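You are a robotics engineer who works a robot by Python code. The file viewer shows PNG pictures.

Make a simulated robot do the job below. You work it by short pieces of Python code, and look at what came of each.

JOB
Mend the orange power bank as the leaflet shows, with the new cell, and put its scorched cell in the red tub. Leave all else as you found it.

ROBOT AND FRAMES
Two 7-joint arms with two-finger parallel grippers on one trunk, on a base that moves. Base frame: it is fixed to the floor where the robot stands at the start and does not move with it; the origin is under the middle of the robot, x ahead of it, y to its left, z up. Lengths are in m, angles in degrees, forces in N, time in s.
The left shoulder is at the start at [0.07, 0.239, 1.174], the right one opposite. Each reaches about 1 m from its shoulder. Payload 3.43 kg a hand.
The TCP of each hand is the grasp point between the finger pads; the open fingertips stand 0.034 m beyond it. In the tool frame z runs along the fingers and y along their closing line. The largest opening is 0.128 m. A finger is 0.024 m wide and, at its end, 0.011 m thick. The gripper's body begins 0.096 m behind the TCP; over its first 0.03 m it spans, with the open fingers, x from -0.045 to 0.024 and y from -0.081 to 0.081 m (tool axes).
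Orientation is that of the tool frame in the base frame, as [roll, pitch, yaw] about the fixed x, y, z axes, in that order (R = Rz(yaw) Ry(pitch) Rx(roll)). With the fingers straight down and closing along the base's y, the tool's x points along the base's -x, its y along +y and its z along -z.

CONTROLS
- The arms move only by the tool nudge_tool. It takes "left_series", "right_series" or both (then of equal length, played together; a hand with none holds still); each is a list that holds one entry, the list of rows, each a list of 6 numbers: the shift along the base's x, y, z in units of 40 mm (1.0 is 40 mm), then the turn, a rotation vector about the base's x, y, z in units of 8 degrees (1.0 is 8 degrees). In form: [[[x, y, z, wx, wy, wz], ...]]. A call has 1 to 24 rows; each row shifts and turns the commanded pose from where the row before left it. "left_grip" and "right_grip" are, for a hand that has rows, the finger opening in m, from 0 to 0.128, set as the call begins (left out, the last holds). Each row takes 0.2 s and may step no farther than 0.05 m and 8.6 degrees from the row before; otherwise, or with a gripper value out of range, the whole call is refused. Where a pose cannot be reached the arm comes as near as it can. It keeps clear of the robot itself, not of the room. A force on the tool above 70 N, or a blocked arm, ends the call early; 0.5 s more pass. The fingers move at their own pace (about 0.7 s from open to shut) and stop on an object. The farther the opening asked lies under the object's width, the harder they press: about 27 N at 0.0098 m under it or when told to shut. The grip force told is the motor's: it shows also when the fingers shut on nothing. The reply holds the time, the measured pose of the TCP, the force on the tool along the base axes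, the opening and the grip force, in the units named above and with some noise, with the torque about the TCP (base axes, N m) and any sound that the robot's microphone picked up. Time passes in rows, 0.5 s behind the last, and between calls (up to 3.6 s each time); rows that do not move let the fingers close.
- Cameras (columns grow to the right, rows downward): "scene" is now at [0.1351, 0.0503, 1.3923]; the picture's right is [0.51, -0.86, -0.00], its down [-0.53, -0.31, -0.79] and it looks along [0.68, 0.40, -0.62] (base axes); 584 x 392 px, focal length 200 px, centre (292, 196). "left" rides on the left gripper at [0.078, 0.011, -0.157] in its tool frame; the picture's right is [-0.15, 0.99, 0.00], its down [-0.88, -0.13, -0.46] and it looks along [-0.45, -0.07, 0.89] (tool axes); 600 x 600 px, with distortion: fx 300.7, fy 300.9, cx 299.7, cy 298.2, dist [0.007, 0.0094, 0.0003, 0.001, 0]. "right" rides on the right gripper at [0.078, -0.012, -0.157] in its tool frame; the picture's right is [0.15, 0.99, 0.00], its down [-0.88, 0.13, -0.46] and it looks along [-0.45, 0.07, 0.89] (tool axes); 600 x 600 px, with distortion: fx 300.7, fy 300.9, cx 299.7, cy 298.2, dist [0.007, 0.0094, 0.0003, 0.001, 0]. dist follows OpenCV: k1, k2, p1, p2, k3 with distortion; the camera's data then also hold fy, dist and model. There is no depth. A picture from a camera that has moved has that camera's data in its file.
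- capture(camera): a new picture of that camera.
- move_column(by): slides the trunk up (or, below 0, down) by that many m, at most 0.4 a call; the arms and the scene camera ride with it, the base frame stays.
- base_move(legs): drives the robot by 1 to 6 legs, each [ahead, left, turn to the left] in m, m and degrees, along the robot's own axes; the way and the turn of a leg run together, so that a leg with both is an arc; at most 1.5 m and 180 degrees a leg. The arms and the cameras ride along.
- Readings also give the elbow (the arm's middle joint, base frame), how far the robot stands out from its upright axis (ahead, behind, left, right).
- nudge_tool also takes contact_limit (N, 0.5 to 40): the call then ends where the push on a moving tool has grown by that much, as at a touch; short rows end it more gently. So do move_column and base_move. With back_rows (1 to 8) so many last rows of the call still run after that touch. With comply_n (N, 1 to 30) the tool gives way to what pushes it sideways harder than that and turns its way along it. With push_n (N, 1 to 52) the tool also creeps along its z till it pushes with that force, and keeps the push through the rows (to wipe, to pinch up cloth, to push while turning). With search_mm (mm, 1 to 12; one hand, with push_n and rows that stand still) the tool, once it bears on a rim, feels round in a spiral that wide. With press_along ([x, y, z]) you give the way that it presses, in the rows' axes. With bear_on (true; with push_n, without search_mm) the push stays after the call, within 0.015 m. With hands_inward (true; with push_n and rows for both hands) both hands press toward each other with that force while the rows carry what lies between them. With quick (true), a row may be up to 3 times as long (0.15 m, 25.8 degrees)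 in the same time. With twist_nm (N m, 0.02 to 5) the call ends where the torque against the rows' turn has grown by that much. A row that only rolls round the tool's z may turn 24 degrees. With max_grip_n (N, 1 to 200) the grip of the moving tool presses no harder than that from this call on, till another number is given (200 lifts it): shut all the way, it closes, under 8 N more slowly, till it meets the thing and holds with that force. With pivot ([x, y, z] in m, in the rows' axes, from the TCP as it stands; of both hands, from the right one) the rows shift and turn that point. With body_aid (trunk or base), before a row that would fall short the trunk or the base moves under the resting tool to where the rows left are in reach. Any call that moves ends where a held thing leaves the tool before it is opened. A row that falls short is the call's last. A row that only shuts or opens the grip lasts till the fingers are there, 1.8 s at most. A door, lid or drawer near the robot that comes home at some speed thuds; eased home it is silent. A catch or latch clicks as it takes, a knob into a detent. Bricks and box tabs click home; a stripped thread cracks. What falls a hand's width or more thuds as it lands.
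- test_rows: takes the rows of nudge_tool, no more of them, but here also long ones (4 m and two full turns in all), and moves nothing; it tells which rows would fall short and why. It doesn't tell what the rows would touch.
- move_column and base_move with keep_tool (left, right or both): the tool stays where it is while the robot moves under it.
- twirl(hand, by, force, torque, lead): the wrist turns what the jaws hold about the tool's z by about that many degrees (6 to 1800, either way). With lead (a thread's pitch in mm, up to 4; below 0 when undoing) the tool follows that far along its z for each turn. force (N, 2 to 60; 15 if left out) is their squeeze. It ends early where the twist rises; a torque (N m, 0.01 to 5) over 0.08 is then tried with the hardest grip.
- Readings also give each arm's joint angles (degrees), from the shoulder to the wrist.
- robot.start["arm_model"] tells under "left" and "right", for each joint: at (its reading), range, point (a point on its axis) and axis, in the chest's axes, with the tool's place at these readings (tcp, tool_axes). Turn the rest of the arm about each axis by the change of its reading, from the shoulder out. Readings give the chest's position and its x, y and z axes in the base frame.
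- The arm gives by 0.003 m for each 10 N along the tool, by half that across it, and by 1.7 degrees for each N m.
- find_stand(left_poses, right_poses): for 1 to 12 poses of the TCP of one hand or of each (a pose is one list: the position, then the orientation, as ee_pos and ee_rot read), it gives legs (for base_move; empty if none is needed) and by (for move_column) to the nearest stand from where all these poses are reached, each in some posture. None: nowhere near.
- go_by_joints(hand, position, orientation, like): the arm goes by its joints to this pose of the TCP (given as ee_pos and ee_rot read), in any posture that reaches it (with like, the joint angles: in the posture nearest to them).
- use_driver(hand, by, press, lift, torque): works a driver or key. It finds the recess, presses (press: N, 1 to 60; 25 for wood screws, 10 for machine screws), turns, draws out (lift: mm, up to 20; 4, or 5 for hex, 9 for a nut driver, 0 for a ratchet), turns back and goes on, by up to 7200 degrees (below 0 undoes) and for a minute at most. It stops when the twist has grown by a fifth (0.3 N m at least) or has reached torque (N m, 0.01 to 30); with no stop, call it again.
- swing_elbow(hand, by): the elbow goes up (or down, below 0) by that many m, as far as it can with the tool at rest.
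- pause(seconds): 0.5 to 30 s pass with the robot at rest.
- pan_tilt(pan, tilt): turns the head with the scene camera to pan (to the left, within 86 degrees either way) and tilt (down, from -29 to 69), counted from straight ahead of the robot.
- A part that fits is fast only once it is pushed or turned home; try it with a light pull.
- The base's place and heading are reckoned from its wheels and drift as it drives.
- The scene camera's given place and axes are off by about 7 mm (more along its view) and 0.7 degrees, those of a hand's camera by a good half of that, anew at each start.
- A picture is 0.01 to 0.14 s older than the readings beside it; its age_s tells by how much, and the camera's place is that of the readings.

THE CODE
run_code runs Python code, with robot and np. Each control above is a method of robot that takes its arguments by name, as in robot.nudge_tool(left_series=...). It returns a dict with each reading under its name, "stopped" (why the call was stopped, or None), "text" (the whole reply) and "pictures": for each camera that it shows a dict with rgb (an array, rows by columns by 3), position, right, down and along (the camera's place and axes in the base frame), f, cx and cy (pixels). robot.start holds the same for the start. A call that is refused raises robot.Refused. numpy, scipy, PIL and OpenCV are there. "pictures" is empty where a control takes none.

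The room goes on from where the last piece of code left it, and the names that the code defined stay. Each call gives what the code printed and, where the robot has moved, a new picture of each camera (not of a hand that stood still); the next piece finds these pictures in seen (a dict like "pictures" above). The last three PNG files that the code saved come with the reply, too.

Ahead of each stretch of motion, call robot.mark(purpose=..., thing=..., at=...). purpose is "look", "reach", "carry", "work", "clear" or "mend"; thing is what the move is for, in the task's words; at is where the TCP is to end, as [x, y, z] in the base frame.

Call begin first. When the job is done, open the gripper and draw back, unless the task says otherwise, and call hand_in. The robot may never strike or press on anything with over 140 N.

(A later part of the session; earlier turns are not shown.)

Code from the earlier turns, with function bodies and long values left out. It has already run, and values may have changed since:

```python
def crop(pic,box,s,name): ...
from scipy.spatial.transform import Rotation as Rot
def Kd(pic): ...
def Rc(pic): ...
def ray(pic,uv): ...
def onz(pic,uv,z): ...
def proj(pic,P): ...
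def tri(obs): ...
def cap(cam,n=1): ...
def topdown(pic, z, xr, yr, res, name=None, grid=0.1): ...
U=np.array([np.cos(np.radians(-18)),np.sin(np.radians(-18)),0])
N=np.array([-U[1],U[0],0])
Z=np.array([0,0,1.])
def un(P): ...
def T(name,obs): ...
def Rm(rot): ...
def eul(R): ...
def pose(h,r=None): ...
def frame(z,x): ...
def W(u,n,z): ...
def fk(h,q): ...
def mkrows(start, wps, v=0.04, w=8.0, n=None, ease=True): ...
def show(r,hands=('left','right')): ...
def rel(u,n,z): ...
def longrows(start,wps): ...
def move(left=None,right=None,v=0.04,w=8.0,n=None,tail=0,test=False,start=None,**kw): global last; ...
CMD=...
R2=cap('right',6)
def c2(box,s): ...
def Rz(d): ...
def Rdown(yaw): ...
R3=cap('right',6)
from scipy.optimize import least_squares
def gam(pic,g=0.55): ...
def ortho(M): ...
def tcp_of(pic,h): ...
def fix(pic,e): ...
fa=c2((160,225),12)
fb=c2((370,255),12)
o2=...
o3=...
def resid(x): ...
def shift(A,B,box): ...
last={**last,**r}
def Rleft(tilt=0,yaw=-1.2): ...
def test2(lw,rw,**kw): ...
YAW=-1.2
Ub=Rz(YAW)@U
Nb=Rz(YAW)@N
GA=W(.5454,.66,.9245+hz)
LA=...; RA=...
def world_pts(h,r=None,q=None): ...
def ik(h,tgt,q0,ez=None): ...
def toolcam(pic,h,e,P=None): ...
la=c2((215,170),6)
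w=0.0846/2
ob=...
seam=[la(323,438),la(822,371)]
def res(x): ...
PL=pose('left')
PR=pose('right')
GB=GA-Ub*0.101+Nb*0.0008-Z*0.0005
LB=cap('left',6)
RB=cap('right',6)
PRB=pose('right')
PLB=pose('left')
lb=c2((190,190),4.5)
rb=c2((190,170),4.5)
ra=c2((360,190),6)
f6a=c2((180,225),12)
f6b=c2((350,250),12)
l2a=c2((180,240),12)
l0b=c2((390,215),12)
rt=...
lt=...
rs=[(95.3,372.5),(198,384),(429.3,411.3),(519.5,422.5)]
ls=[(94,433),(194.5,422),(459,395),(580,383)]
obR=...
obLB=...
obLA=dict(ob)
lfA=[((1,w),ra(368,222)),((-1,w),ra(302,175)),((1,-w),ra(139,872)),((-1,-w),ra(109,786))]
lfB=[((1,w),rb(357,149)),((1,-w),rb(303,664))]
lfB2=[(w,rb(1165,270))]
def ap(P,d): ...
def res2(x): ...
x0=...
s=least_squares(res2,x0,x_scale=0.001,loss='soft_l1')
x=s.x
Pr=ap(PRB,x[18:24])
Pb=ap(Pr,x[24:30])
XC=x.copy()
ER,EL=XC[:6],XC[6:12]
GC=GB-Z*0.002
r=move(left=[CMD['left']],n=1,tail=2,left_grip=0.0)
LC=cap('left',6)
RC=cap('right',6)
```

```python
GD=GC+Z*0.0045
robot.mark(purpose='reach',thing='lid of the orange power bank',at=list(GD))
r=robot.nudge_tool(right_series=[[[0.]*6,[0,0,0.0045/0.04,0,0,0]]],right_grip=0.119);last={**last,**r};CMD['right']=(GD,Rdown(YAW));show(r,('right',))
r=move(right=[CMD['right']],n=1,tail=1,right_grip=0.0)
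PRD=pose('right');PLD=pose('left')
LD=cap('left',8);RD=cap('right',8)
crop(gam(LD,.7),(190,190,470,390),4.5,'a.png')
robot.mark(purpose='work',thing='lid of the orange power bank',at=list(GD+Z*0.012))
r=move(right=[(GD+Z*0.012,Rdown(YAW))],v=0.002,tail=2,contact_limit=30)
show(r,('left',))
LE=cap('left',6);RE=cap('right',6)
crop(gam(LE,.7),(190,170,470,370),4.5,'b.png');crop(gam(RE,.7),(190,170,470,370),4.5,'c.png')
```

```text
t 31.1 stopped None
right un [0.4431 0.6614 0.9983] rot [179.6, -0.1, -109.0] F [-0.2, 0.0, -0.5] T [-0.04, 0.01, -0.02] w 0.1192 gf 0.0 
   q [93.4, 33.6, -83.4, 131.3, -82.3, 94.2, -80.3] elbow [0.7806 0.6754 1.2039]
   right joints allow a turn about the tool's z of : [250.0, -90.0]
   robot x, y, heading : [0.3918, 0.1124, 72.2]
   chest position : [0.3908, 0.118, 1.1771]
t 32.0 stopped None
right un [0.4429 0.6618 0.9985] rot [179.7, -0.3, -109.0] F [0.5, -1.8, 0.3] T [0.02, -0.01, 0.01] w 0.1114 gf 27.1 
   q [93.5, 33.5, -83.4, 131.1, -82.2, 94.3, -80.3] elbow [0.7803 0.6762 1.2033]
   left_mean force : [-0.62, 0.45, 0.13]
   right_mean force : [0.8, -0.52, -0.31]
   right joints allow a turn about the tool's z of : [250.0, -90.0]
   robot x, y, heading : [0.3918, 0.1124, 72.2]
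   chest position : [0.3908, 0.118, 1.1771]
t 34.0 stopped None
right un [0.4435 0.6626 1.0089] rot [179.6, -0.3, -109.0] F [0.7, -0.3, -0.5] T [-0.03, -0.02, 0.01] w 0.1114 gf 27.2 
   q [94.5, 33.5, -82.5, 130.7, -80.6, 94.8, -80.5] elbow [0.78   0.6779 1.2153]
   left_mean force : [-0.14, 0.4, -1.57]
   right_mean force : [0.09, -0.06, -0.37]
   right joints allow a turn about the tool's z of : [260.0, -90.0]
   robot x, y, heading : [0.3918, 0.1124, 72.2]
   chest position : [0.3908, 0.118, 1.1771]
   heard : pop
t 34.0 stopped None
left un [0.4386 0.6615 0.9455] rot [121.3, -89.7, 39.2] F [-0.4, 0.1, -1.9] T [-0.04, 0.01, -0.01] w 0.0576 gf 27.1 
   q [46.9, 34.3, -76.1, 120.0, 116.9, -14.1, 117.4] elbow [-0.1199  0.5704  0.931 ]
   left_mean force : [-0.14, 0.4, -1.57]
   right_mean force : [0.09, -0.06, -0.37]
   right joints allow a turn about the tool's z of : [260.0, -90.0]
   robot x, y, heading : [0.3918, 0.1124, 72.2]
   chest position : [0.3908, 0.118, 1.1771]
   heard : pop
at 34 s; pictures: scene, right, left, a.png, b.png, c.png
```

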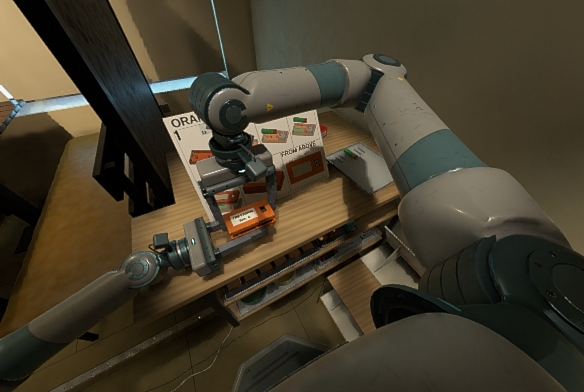

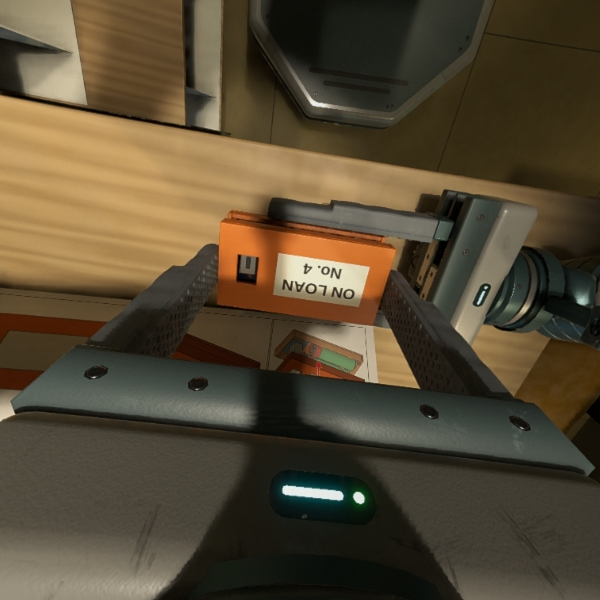

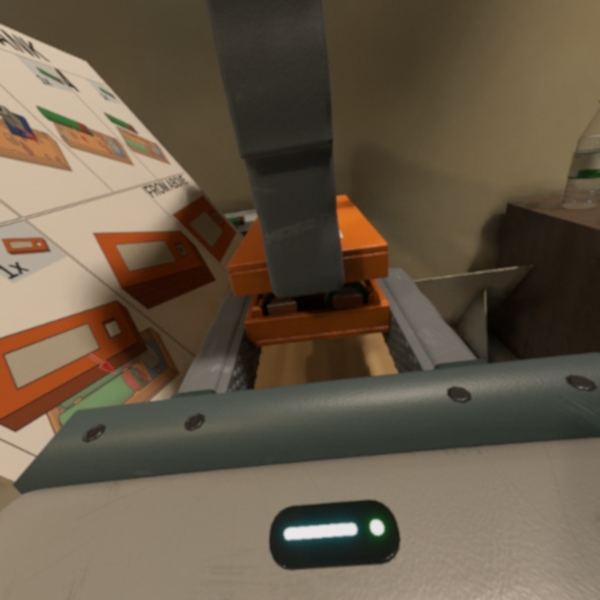

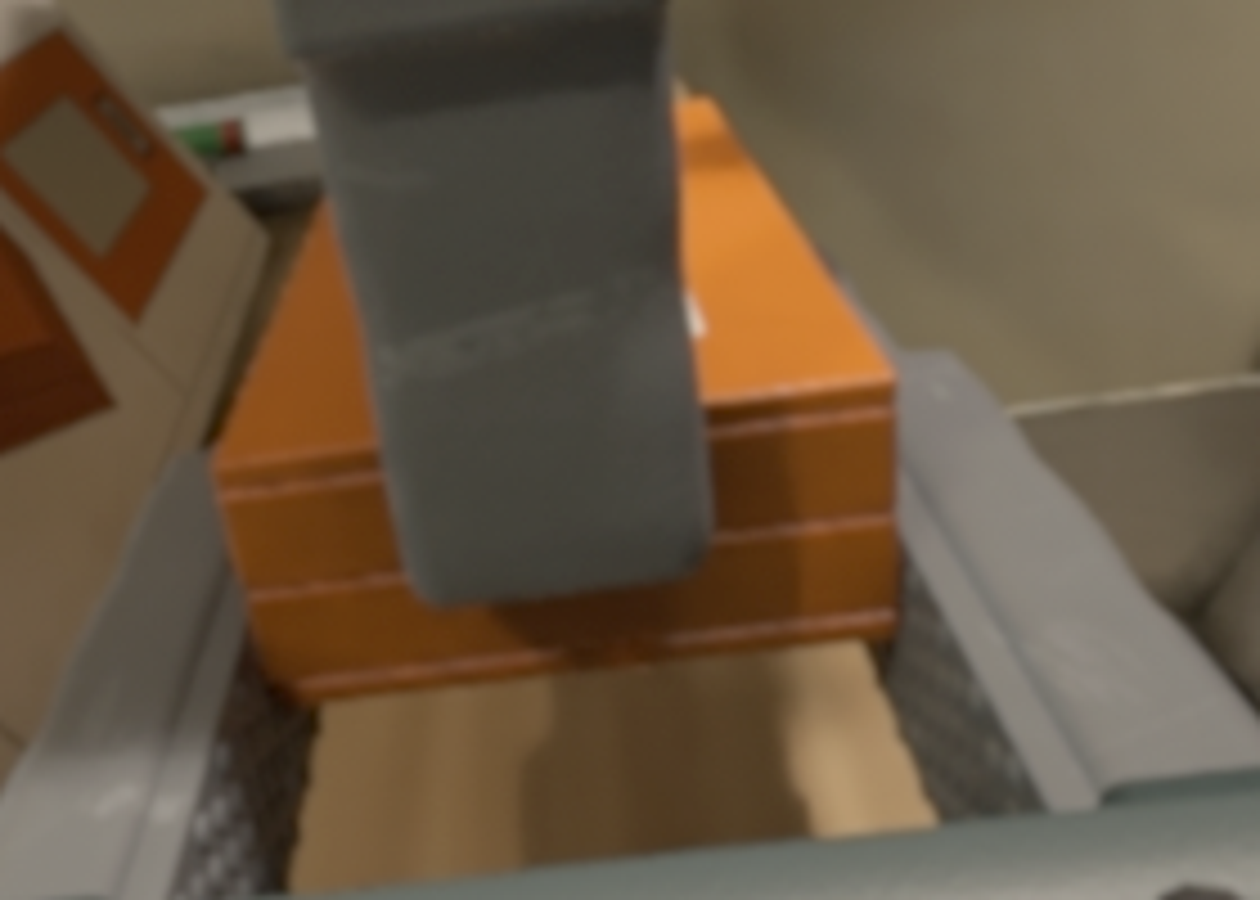

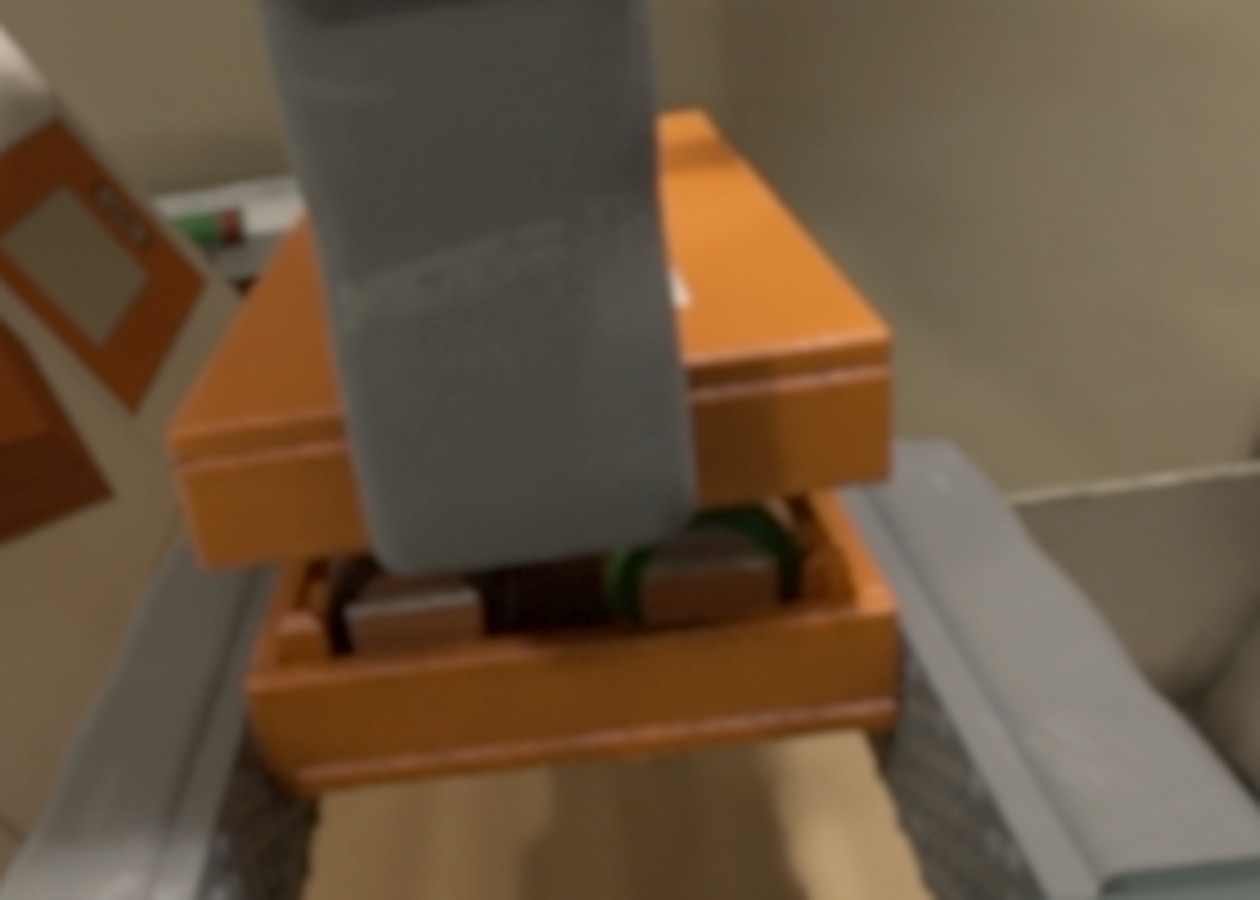

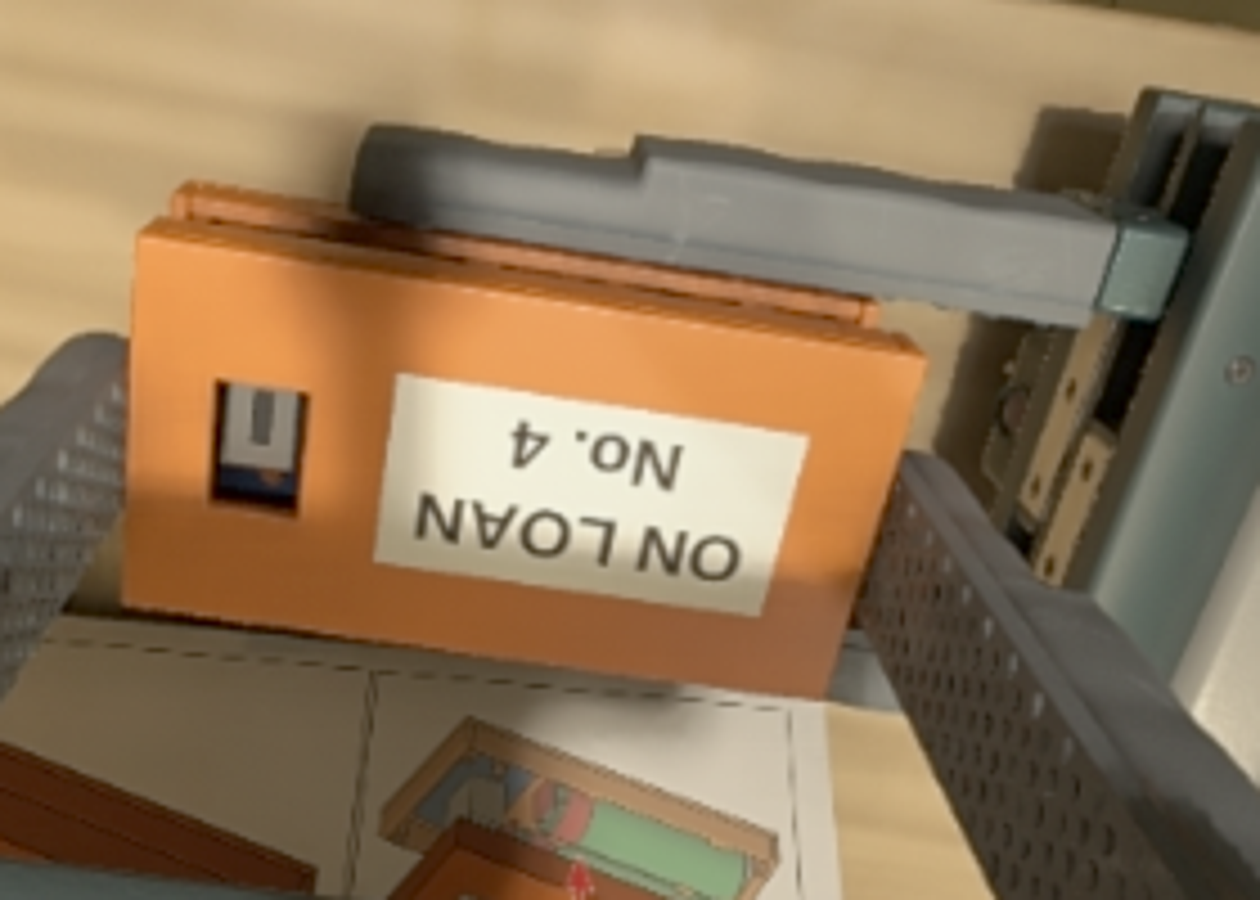

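```python
LP=W(.68,.665,.9175)
robot.mark(purpose='carry',thing='lid of the orange power bank',at=list(LP))
Ry=Rdown(YAW)
r=move(right=[(GD+Z*0.03,Ry),(GD+Z*0.038+U*0.03,Ry),(GD+Z*0.03+U*0.13,Ry),(LP+Z*0.05-U*0.02,Ry),(LP+Z*0.008,Ry)],v=0.03)
if not r['stopped']:
    r=move(right=[(LP-Z*0.001,Ry)],v=0.002,tail=1,contact_limit=3)
LF=cap('left',8);RF=cap('right',4);SF=cap('scene',8)
crop(gam(LF,.7),(190,170,470,370),4.5,'a.png');crop(SF,(200,180,360,270),8,'b.png')
```

```text
t 37.5 stopped None
right un [0.6782 0.6638 0.9262] rot [179.6, -0.3, -109.0] F [0.2, 0.1, 0.1] T [0.01, -0.04, -0.04] w 0.1114 gf 27.3 
   q [82.5, 70.0, -83.7, 132.8, -92.2, 91.0, -115.8] elbow [0.9665 0.4805 1.1571]
   right joints allow a turn about the tool's z of : [280.0, -50.0]
   robot x, y, heading : [0.3918, 0.1124, 72.2]
   chest position : [0.3916, 0.1171, 1.1769]
t 39.4 stopped None
right un [0.6786 0.6648 0.9176] rot [179.6, -0.3, -109.0] F [-0.1, 0.5, 0.2] T [0.02, -0.04, 0.0] w 0.1114 gf 27.0 
   q [81.5, 69.9, -84.1, 132.6, -93.4, 90.3, -115.9] elbow [0.9652 0.4827 1.1536]
   right joints allow a turn about the tool's z of : [280.0, -50.0]
   robot x, y, heading : [0.3918, 0.1124, 72.2]
   chest position : [0.3916, 0.1171, 1.1769]
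at 39 s; pictures: scene, right, left, a.png, b.png
```

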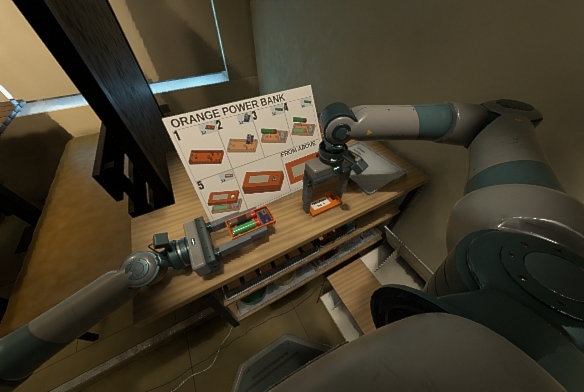

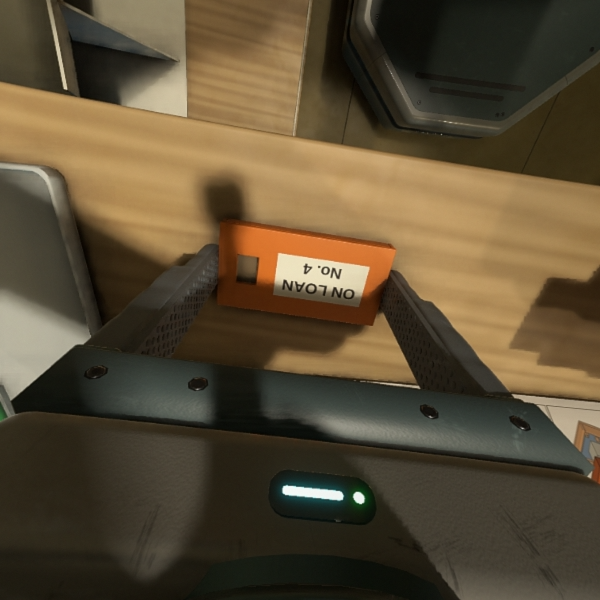

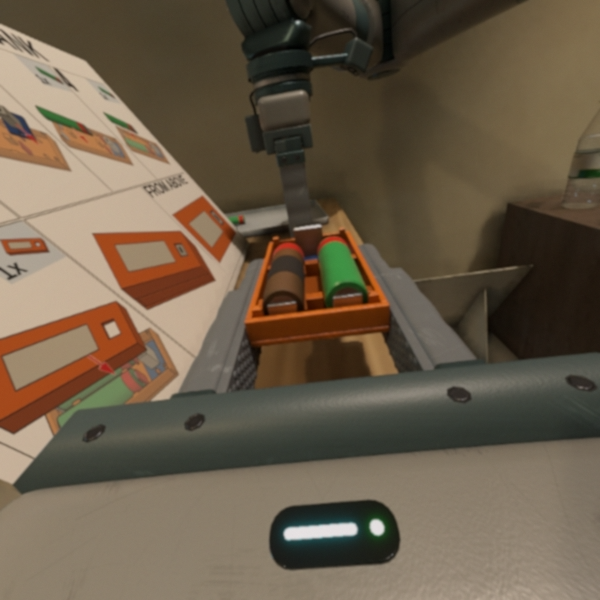

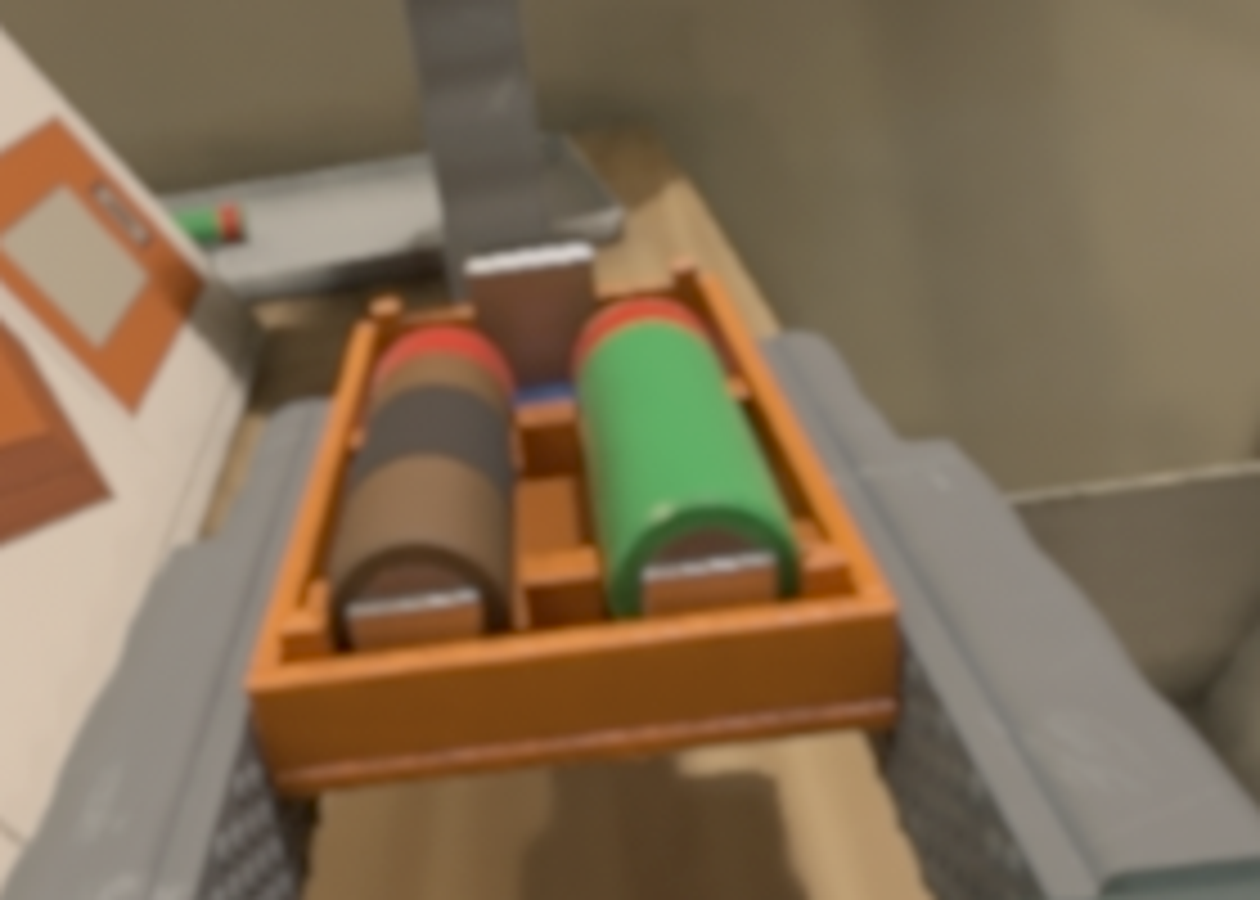

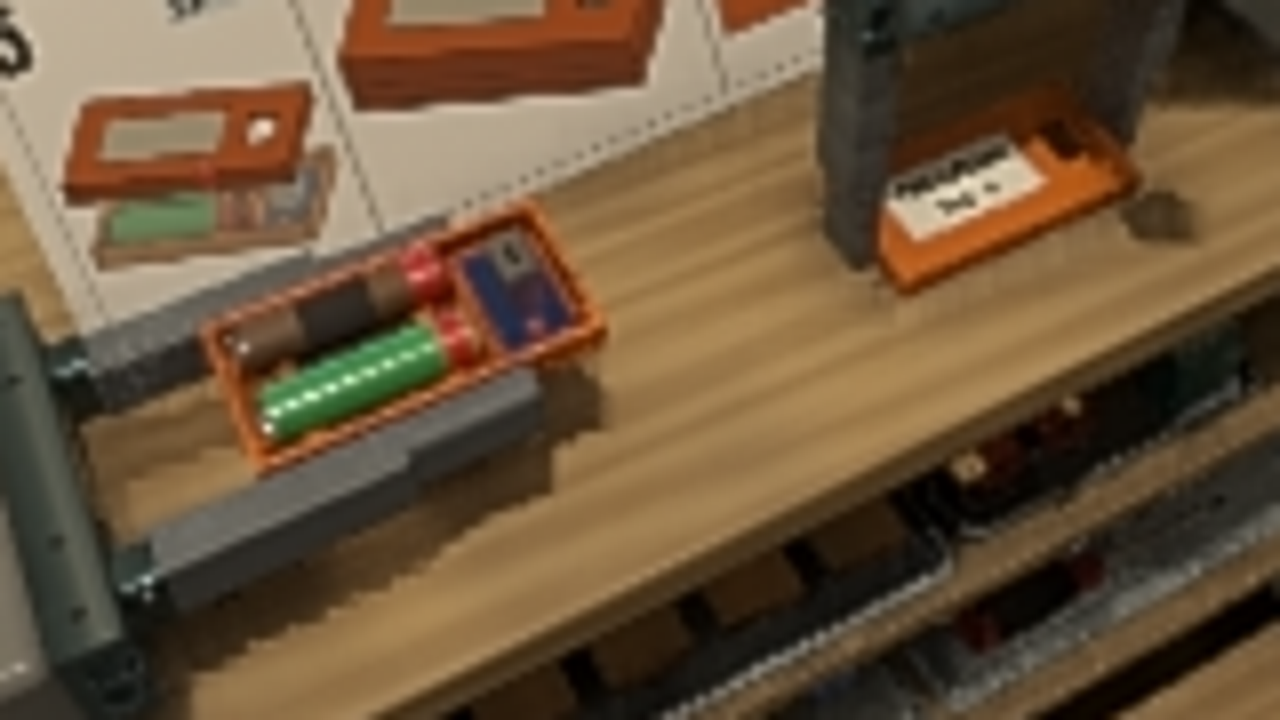

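```python
r=move(right=[(LP-Z*0.003,Ry)],n=2,tail=2,contact_limit=2.5)
RF2=cap('right',4);print(shift(RD,RF,(270,250,372,310)),shift(RD,RF2,(270,250,372,310)))
```

```text
t 40.4 stopped stopped in row 3 (right hand): the force on the tool changed by as much as was asked; the commanded pose now lies on the row's line, as far along as the tool got
right un [0.6795 0.6641 0.916 ] rot [179.8, -0.3, -109.0] F [0.0, -0.4, 1.2] T [-0.06, -0.09, -0.03] w 0.1114 gf 27.3 
   q [81.4, 69.9, -84.1, 132.6, -93.5, 90.4, -115.9] elbow [0.9652 0.4808 1.1529]
   right joints allow a turn about the tool's z of : [280.0, -50.0]
   robot x, y, heading : [0.3918, 0.1124, 72.2]
   chest position : [0.3915, 0.1175, 1.1768]
   stopped in row 3 (right hand) : the force on the tool changed by as much as was asked; the commanded pose now lies on the row's line, as far along as the tool got
(array([-0.05, -0.04]), 0.931) (array([-0.08, -0.05]), 0.932)
at 40 s; pictures: scene
```

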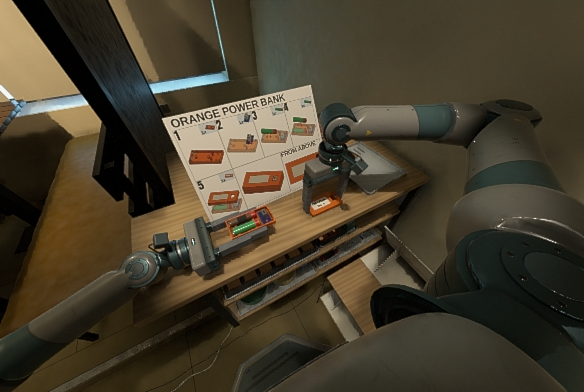

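```python
PLID=pose('right')
CG=GD-Ub*0.018+Nb*0.011
robot.mark(purpose='reach',thing='scorched cell',at=list(CG))
p0=pose('right')
wps=[(p0[0]+Z*0.03,Ry),(p0[0]+Z*0.08-U*0.025,Ry),(W(.59,.667,1.03),Ry),(CG+Z*0.034+U*0.03,Ry),(CG+Z*0.026,Ry)]
rows=[[0.]*6]+mkrows(p0,wps,v=0.032)
r=robot.nudge_tool(right_series=[rows],right_grip=0.126);last={**last,**r};show(r,('right',));CMD.pop('right',None)
LG_=cap('left',8);RG=cap('right',8);PRG=pose('right')
crop(gam(RG,.8),(190,190,370,320),7,'a.png');crop(gam(LG_,.7),(230,210,410,350),7,'b.png')
```

```text
t 44.6 stopped None
right un [0.4264 0.6752 1.0219] rot [-180.0, 0.1, -109.3] F [-0.3, -0.5, -0.3] T [-0.01, 0.03, -0.02] w 0.1264 gf 0.1 
   q [94.8, 30.6, -80.8, 127.3, -79.9, 96.8, -80.7] elbow [0.7622 0.6874 1.2162]
   right joints allow a turn about the tool's z of : [260.0, -90.0]
   robot x, y, heading : [0.3918, 0.1124, 72.2]
   chest position : [0.3909, 0.1189, 1.1773]
at 45 s; pictures: scene, right, left, a.png, b.png
```

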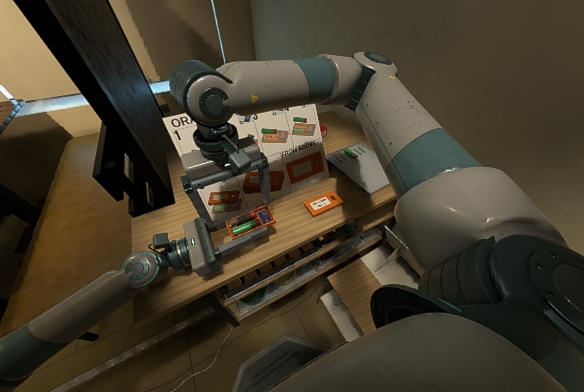

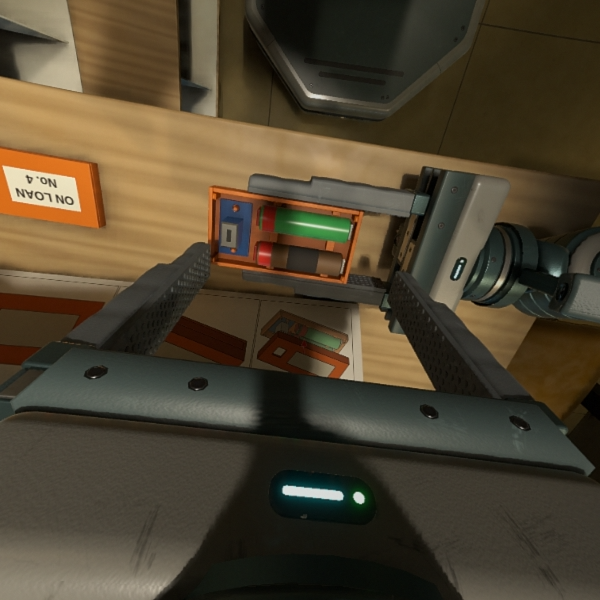

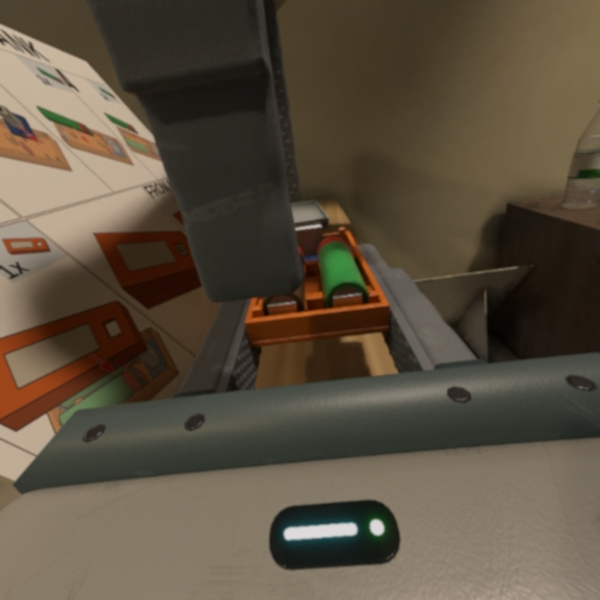

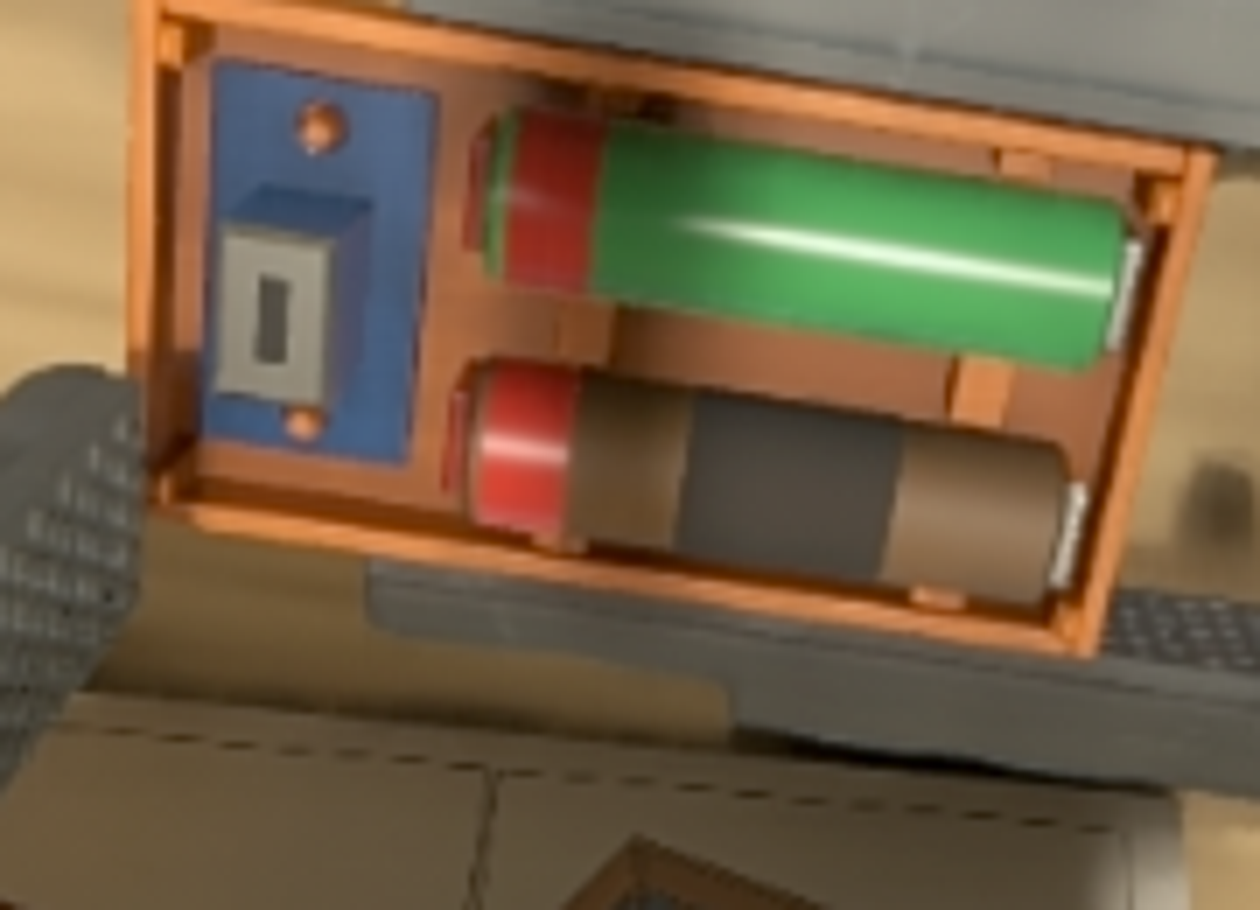

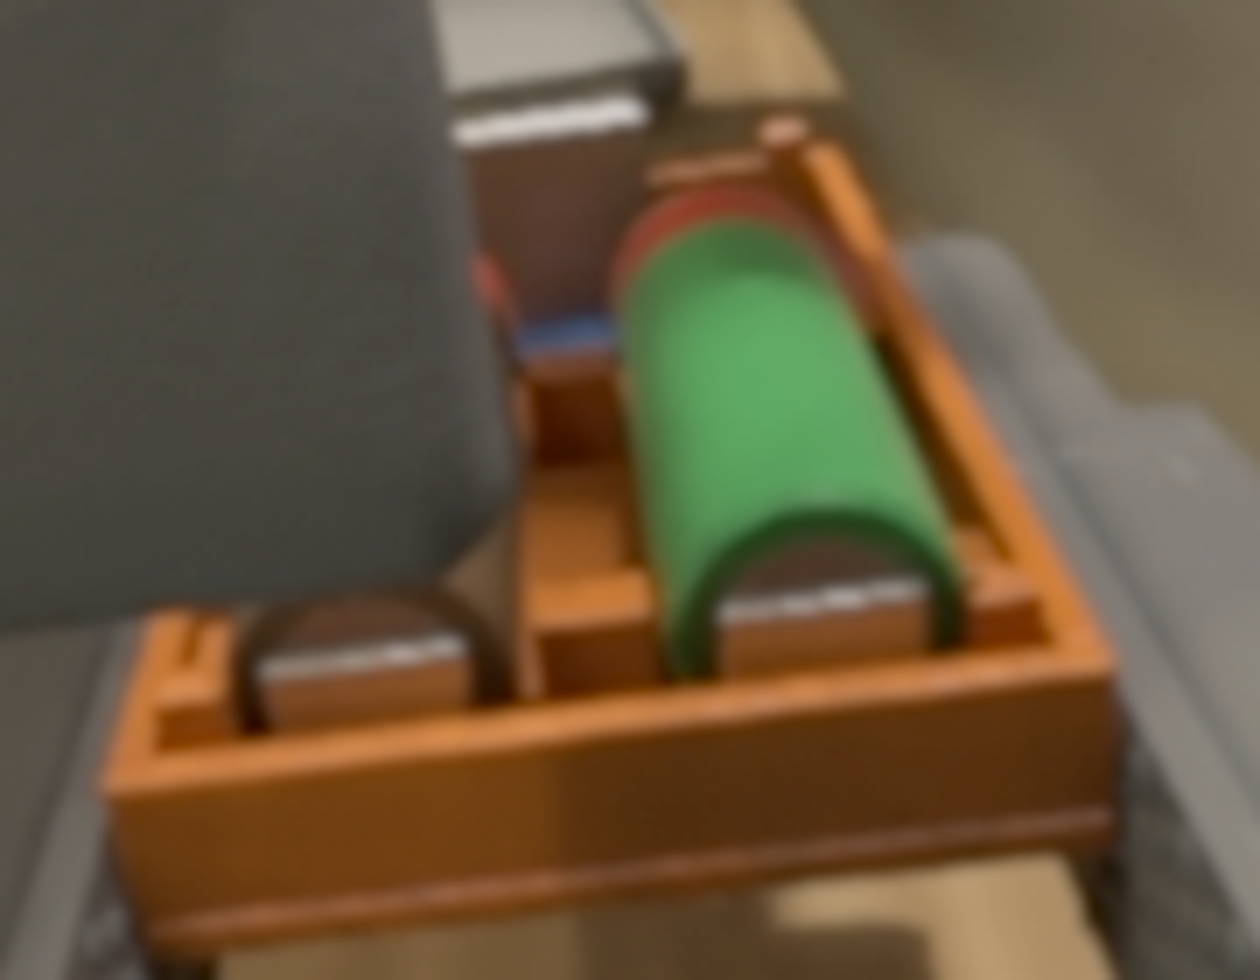

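```python
Lb,Wb=0.1103,0.0571
rg=c2((190,190),7);lg=c2((230,210),7);lf=c2((190,170),4.5)
crop(gam(RG,.8),(200,175,290,285),10,'a.png');crop(gam(RG,.8),(300,195,380,295),11,'b.png')
def inv(P): return -P[1].T@P[0],P[1].T
def mul(A,B): return A[0]+A[1]@B[0],A[1]@B[1]
def fitpose(q,pts,uvs,P0,sig,spx=0.3):
    def f(d):
        P=ap(P0,d);return np.r_[d/sig,(proj(q,np.array(pts)@P[1].T+P[0])-np.array(uvs)).ravel()/spx]
    s=least_squares(f,np.zeros(6),x_scale=0.001);print('fit',s.x[:3]*1000,np.degrees(s.x[3:]),(s.fun[6:]*spx).round(1));return ap(P0,s.x)
qL=toolcam(LF,'left',EL);qR=toolcam(RG,'right',ER)
BL0=(np.array([0.0146,0,0.0063]),np.array([[0,0,1.],[0,-1,0],[1,0,0]]).T)
hx,hy=Lb/2,Wb/2
BL=fitpose(qL,[(-hx,hy,0),(-hx,-hy,0),(hx,-hy,0),(hx,hy,0),(-hx,-hy,-.0122)],[lg(103,795),lg(1117,662),lg(836,143),lf(354,322),lg(1112,843)],BL0,np.array([.002]*3+[.005]*3),0.5)
BR0=(np.array([0.014,-0.017,0.061]),np.array([[0,-1.,0],[-1,0,0],[0,0,-1]]).T)
BR=fitpose(qR,[(-hx,hy,0),(-hx,-hy,0),(hx,-hy,0)],[rg(1093,657),rg(1216,153),(208.7,185.2)],BR0,np.array([.003]*3+[.005]*3))
cL=toolcam(LF,'left',EL,inv(BL));cR=toolcam(RG,'right',ER,inv(BR))
for nm,ul,ur in [('contact far-out',lg(257,668),rg(1058,590)),('contact far-in',lg(465,642),rg(1080,483)),('contact near-in',lg(717,610),rg(1113,349)),('contact near-out',lg(922,587),rg(1135,240)),('port top',lg(645,122),rg(333,241)),('port top far',lf(467,274),rg(325,405)),('post far',lg(196,697),rg(1072,635)),('post near',lg(1000,588),rg(1165,205)),('post r near',lg(783,130),rg(170,45))]:
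    P,e=tri([(cL,ul),(cR,ur)]);print(nm,P*1000,e)
def onplane(c,uv,ax,val):
    o,v=ray(c,uv);return o+v*(val-o[ax])/v[ax]
print('cell end top',onplane(cL,lf(415,541),0,-.0485)*1000,onplane(cL,lg(820,507),0,-.0485)*1000)
print('cell end sides',[onplane(cL,u_,0,-.0485)*1000 for u_ in(lf(328,610),lf(513,610),lg(663,650),lg(967,620))])
print('cell top ends',[onplane(cR,u_,2,.008)*1000 for u_ in(rg(466,480),rg(1057,555),rg(485,222),rg(1112,315))])
print('TCP in B',inv(BR)[0]*1000,inv(BR)[1])
print('by kinematics',mul(inv(mul(pose('left'),BL)),PRG)[0]*1000)
```

```text
fit [-0.2484  0.3706 -0.0146] [0.0058 0.0204 0.1528] [-0.2 -0.3 -0.5  0.  -0.9 -0.4  1.   0.2  0.7  0.4]
fit [ 0.3139 -0.4598 -1.179 ] [ 0.0751  0.1268 -0.5181] [-0.1 -0.1  0.2 -0.2 -0.1  0.3]
contact far-out [-48.8489  19.6886   3.4028] [array([-0.5, -0.1]), array([ 0. , -0.3])]
contact far-in [-48.5663   7.3038   3.1169] [array([-0.3, -0. ]), array([ 0. , -0.2])]
contact near-in [-48.7146  -7.5708   3.0634] [array([0., 0.]), array([-0.,  0.])]
contact near-out [-48.437  -19.2053   2.7043] [array([-0.5, -0.1]), array([ 0.1, -0.3])]
port top [31.8547 -8.721  10.9713] [array([-1.2, -0.2]), array([ 0.2, -1.1])]
port top far [31.6248  8.7374 11.3659] [array([-0.3, -0.1]), array([ 0. , -0.3])]
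post far [-51.4233  23.7604   3.7009] [array([-2.5, -0.5]), array([ 0.2, -1.3])]
post near [-50.551  -23.2313   3.1062] [array([-0.5, -0. ]), array([ 0.1, -0.3])]
post r near [ 50.5088 -23.1163   3.1397] [array([-0.6, -0.1]), array([ 0.1, -0.6])]
cell end top [-48.5     12.0221   9.0482] [-48.5    -13.9796   8.6076]
cell end sides [array([-48.5   ,  21.1349,   3.3212]), array([-48.5   ,   4.3856,   0.8077]), array([-48.5   ,  -4.1887,   0.7976]), array([-48.5   , -21.8546,   0.1497])]
cell top ends [array([16.8784, 15.9412,  8.    ]), array([-46.9651,  14.2267,   8.    ]), array([ 17.4951, -11.5033,   8.    ]), array([-46.8274, -12.2528,   8.    ])]
TCP in B [-17.5818  14.3834  62.1215] [[ 0.009  -1.      0.0022]
 [-1.     -0.009  -0.0013]
 [ 0.0013 -0.0022 -1.    ]]
by kinematics [-19.6062  12.3677  61.7259]
at 45 s; pictures: a.png, b.png
```

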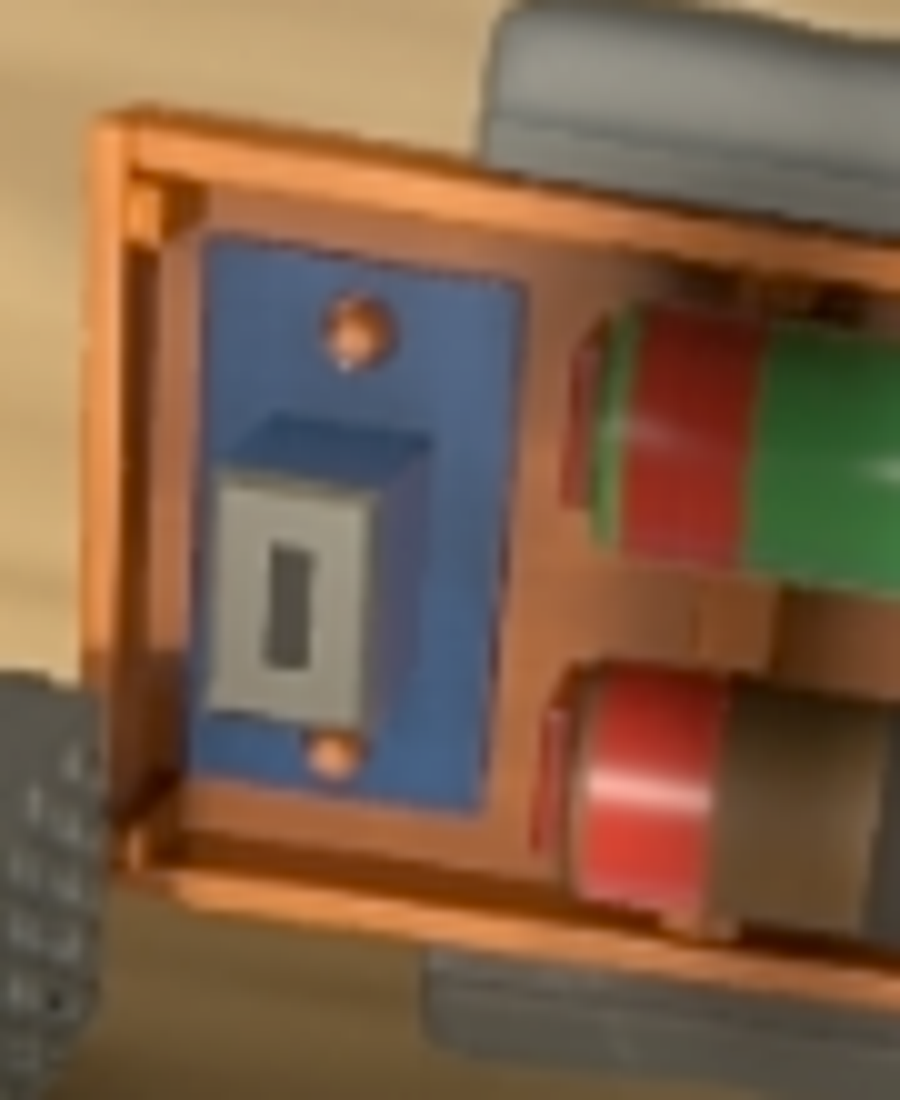

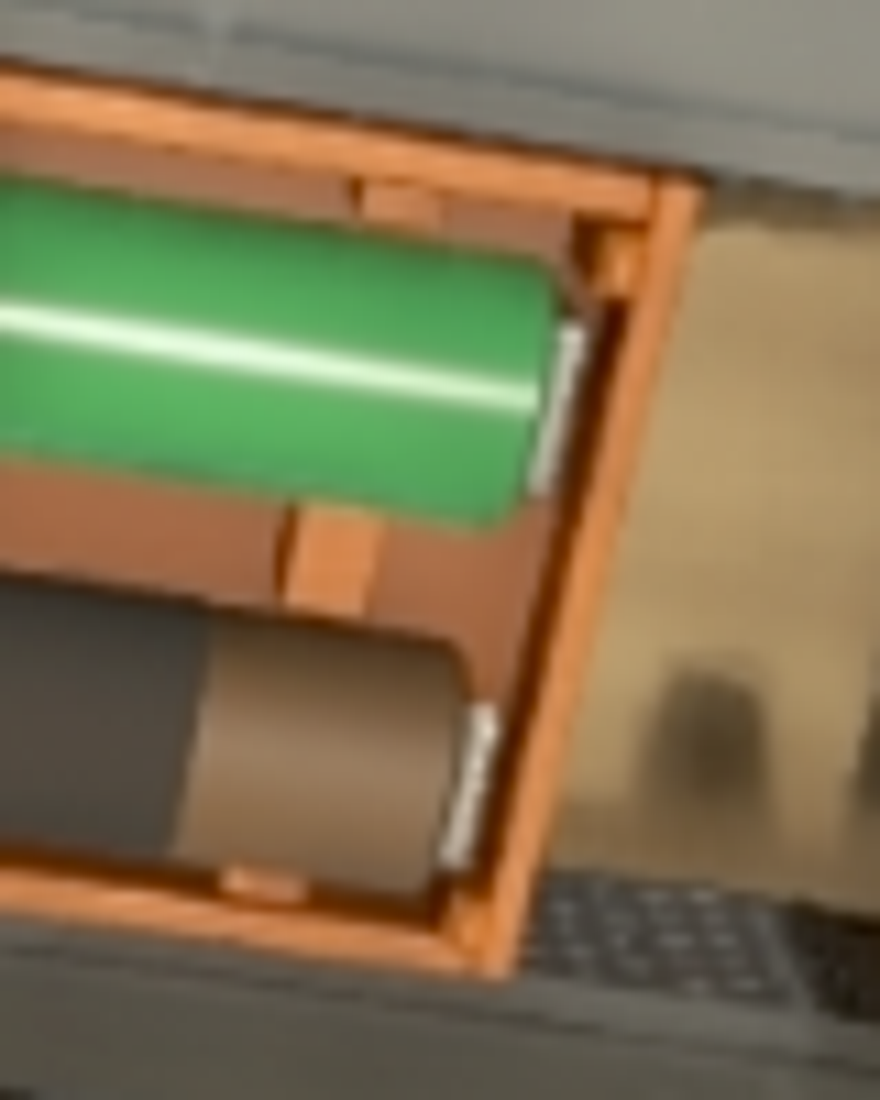

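```python
BW=mul(pose('left'),BL);print(un(BW[0]),eul(BW[1]))
CMD['right']=(PRG[0],Rdown(-1.3))
Ry2=Rdown(-1.45)
T1=PRG[0]+BW[1]@(np.array([-.015,.0212,.047])-inv(BR)[0])
robot.mark(purpose='reach',thing='scorched cell',at=list(T1-Z*0.0093))
r=move(right=[(T1,Ry2)],v=0.008,right_grip=0.071)
LH=cap('left',8);RH=cap('right',8);PRH=pose('right')
crop(gam(RH,.8),(190,165,380,305),6.5,'a.png');crop(gam(LH,.7),(220,200,410,350),6.5,'b.png')
```

```text
[0.4456 0.6622 0.9602] [ -0.2479   0.1805 -19.1476]
t 45.8 stopped None
right un [0.4293 0.6812 1.0084] rot [-180.0, 0.0, -109.2] F [-0.9, 0.4, -0.5] T [-0.01, -0.01, 0.0] w 0.071 gf 0.1 
   q [93.3, 31.1, -81.6, 126.8, -81.8, 96.4, -81.9] elbow [0.7653 0.6885 1.2036]
   right joints allow a turn about the tool's z of : [260.0, -90.0]
   robot x, y, heading : [0.3918, 0.1124, 72.2]
   chest position : [0.3909, 0.119, 1.1773]
at 46 s; pictures: scene, right, a.png, b.png
```

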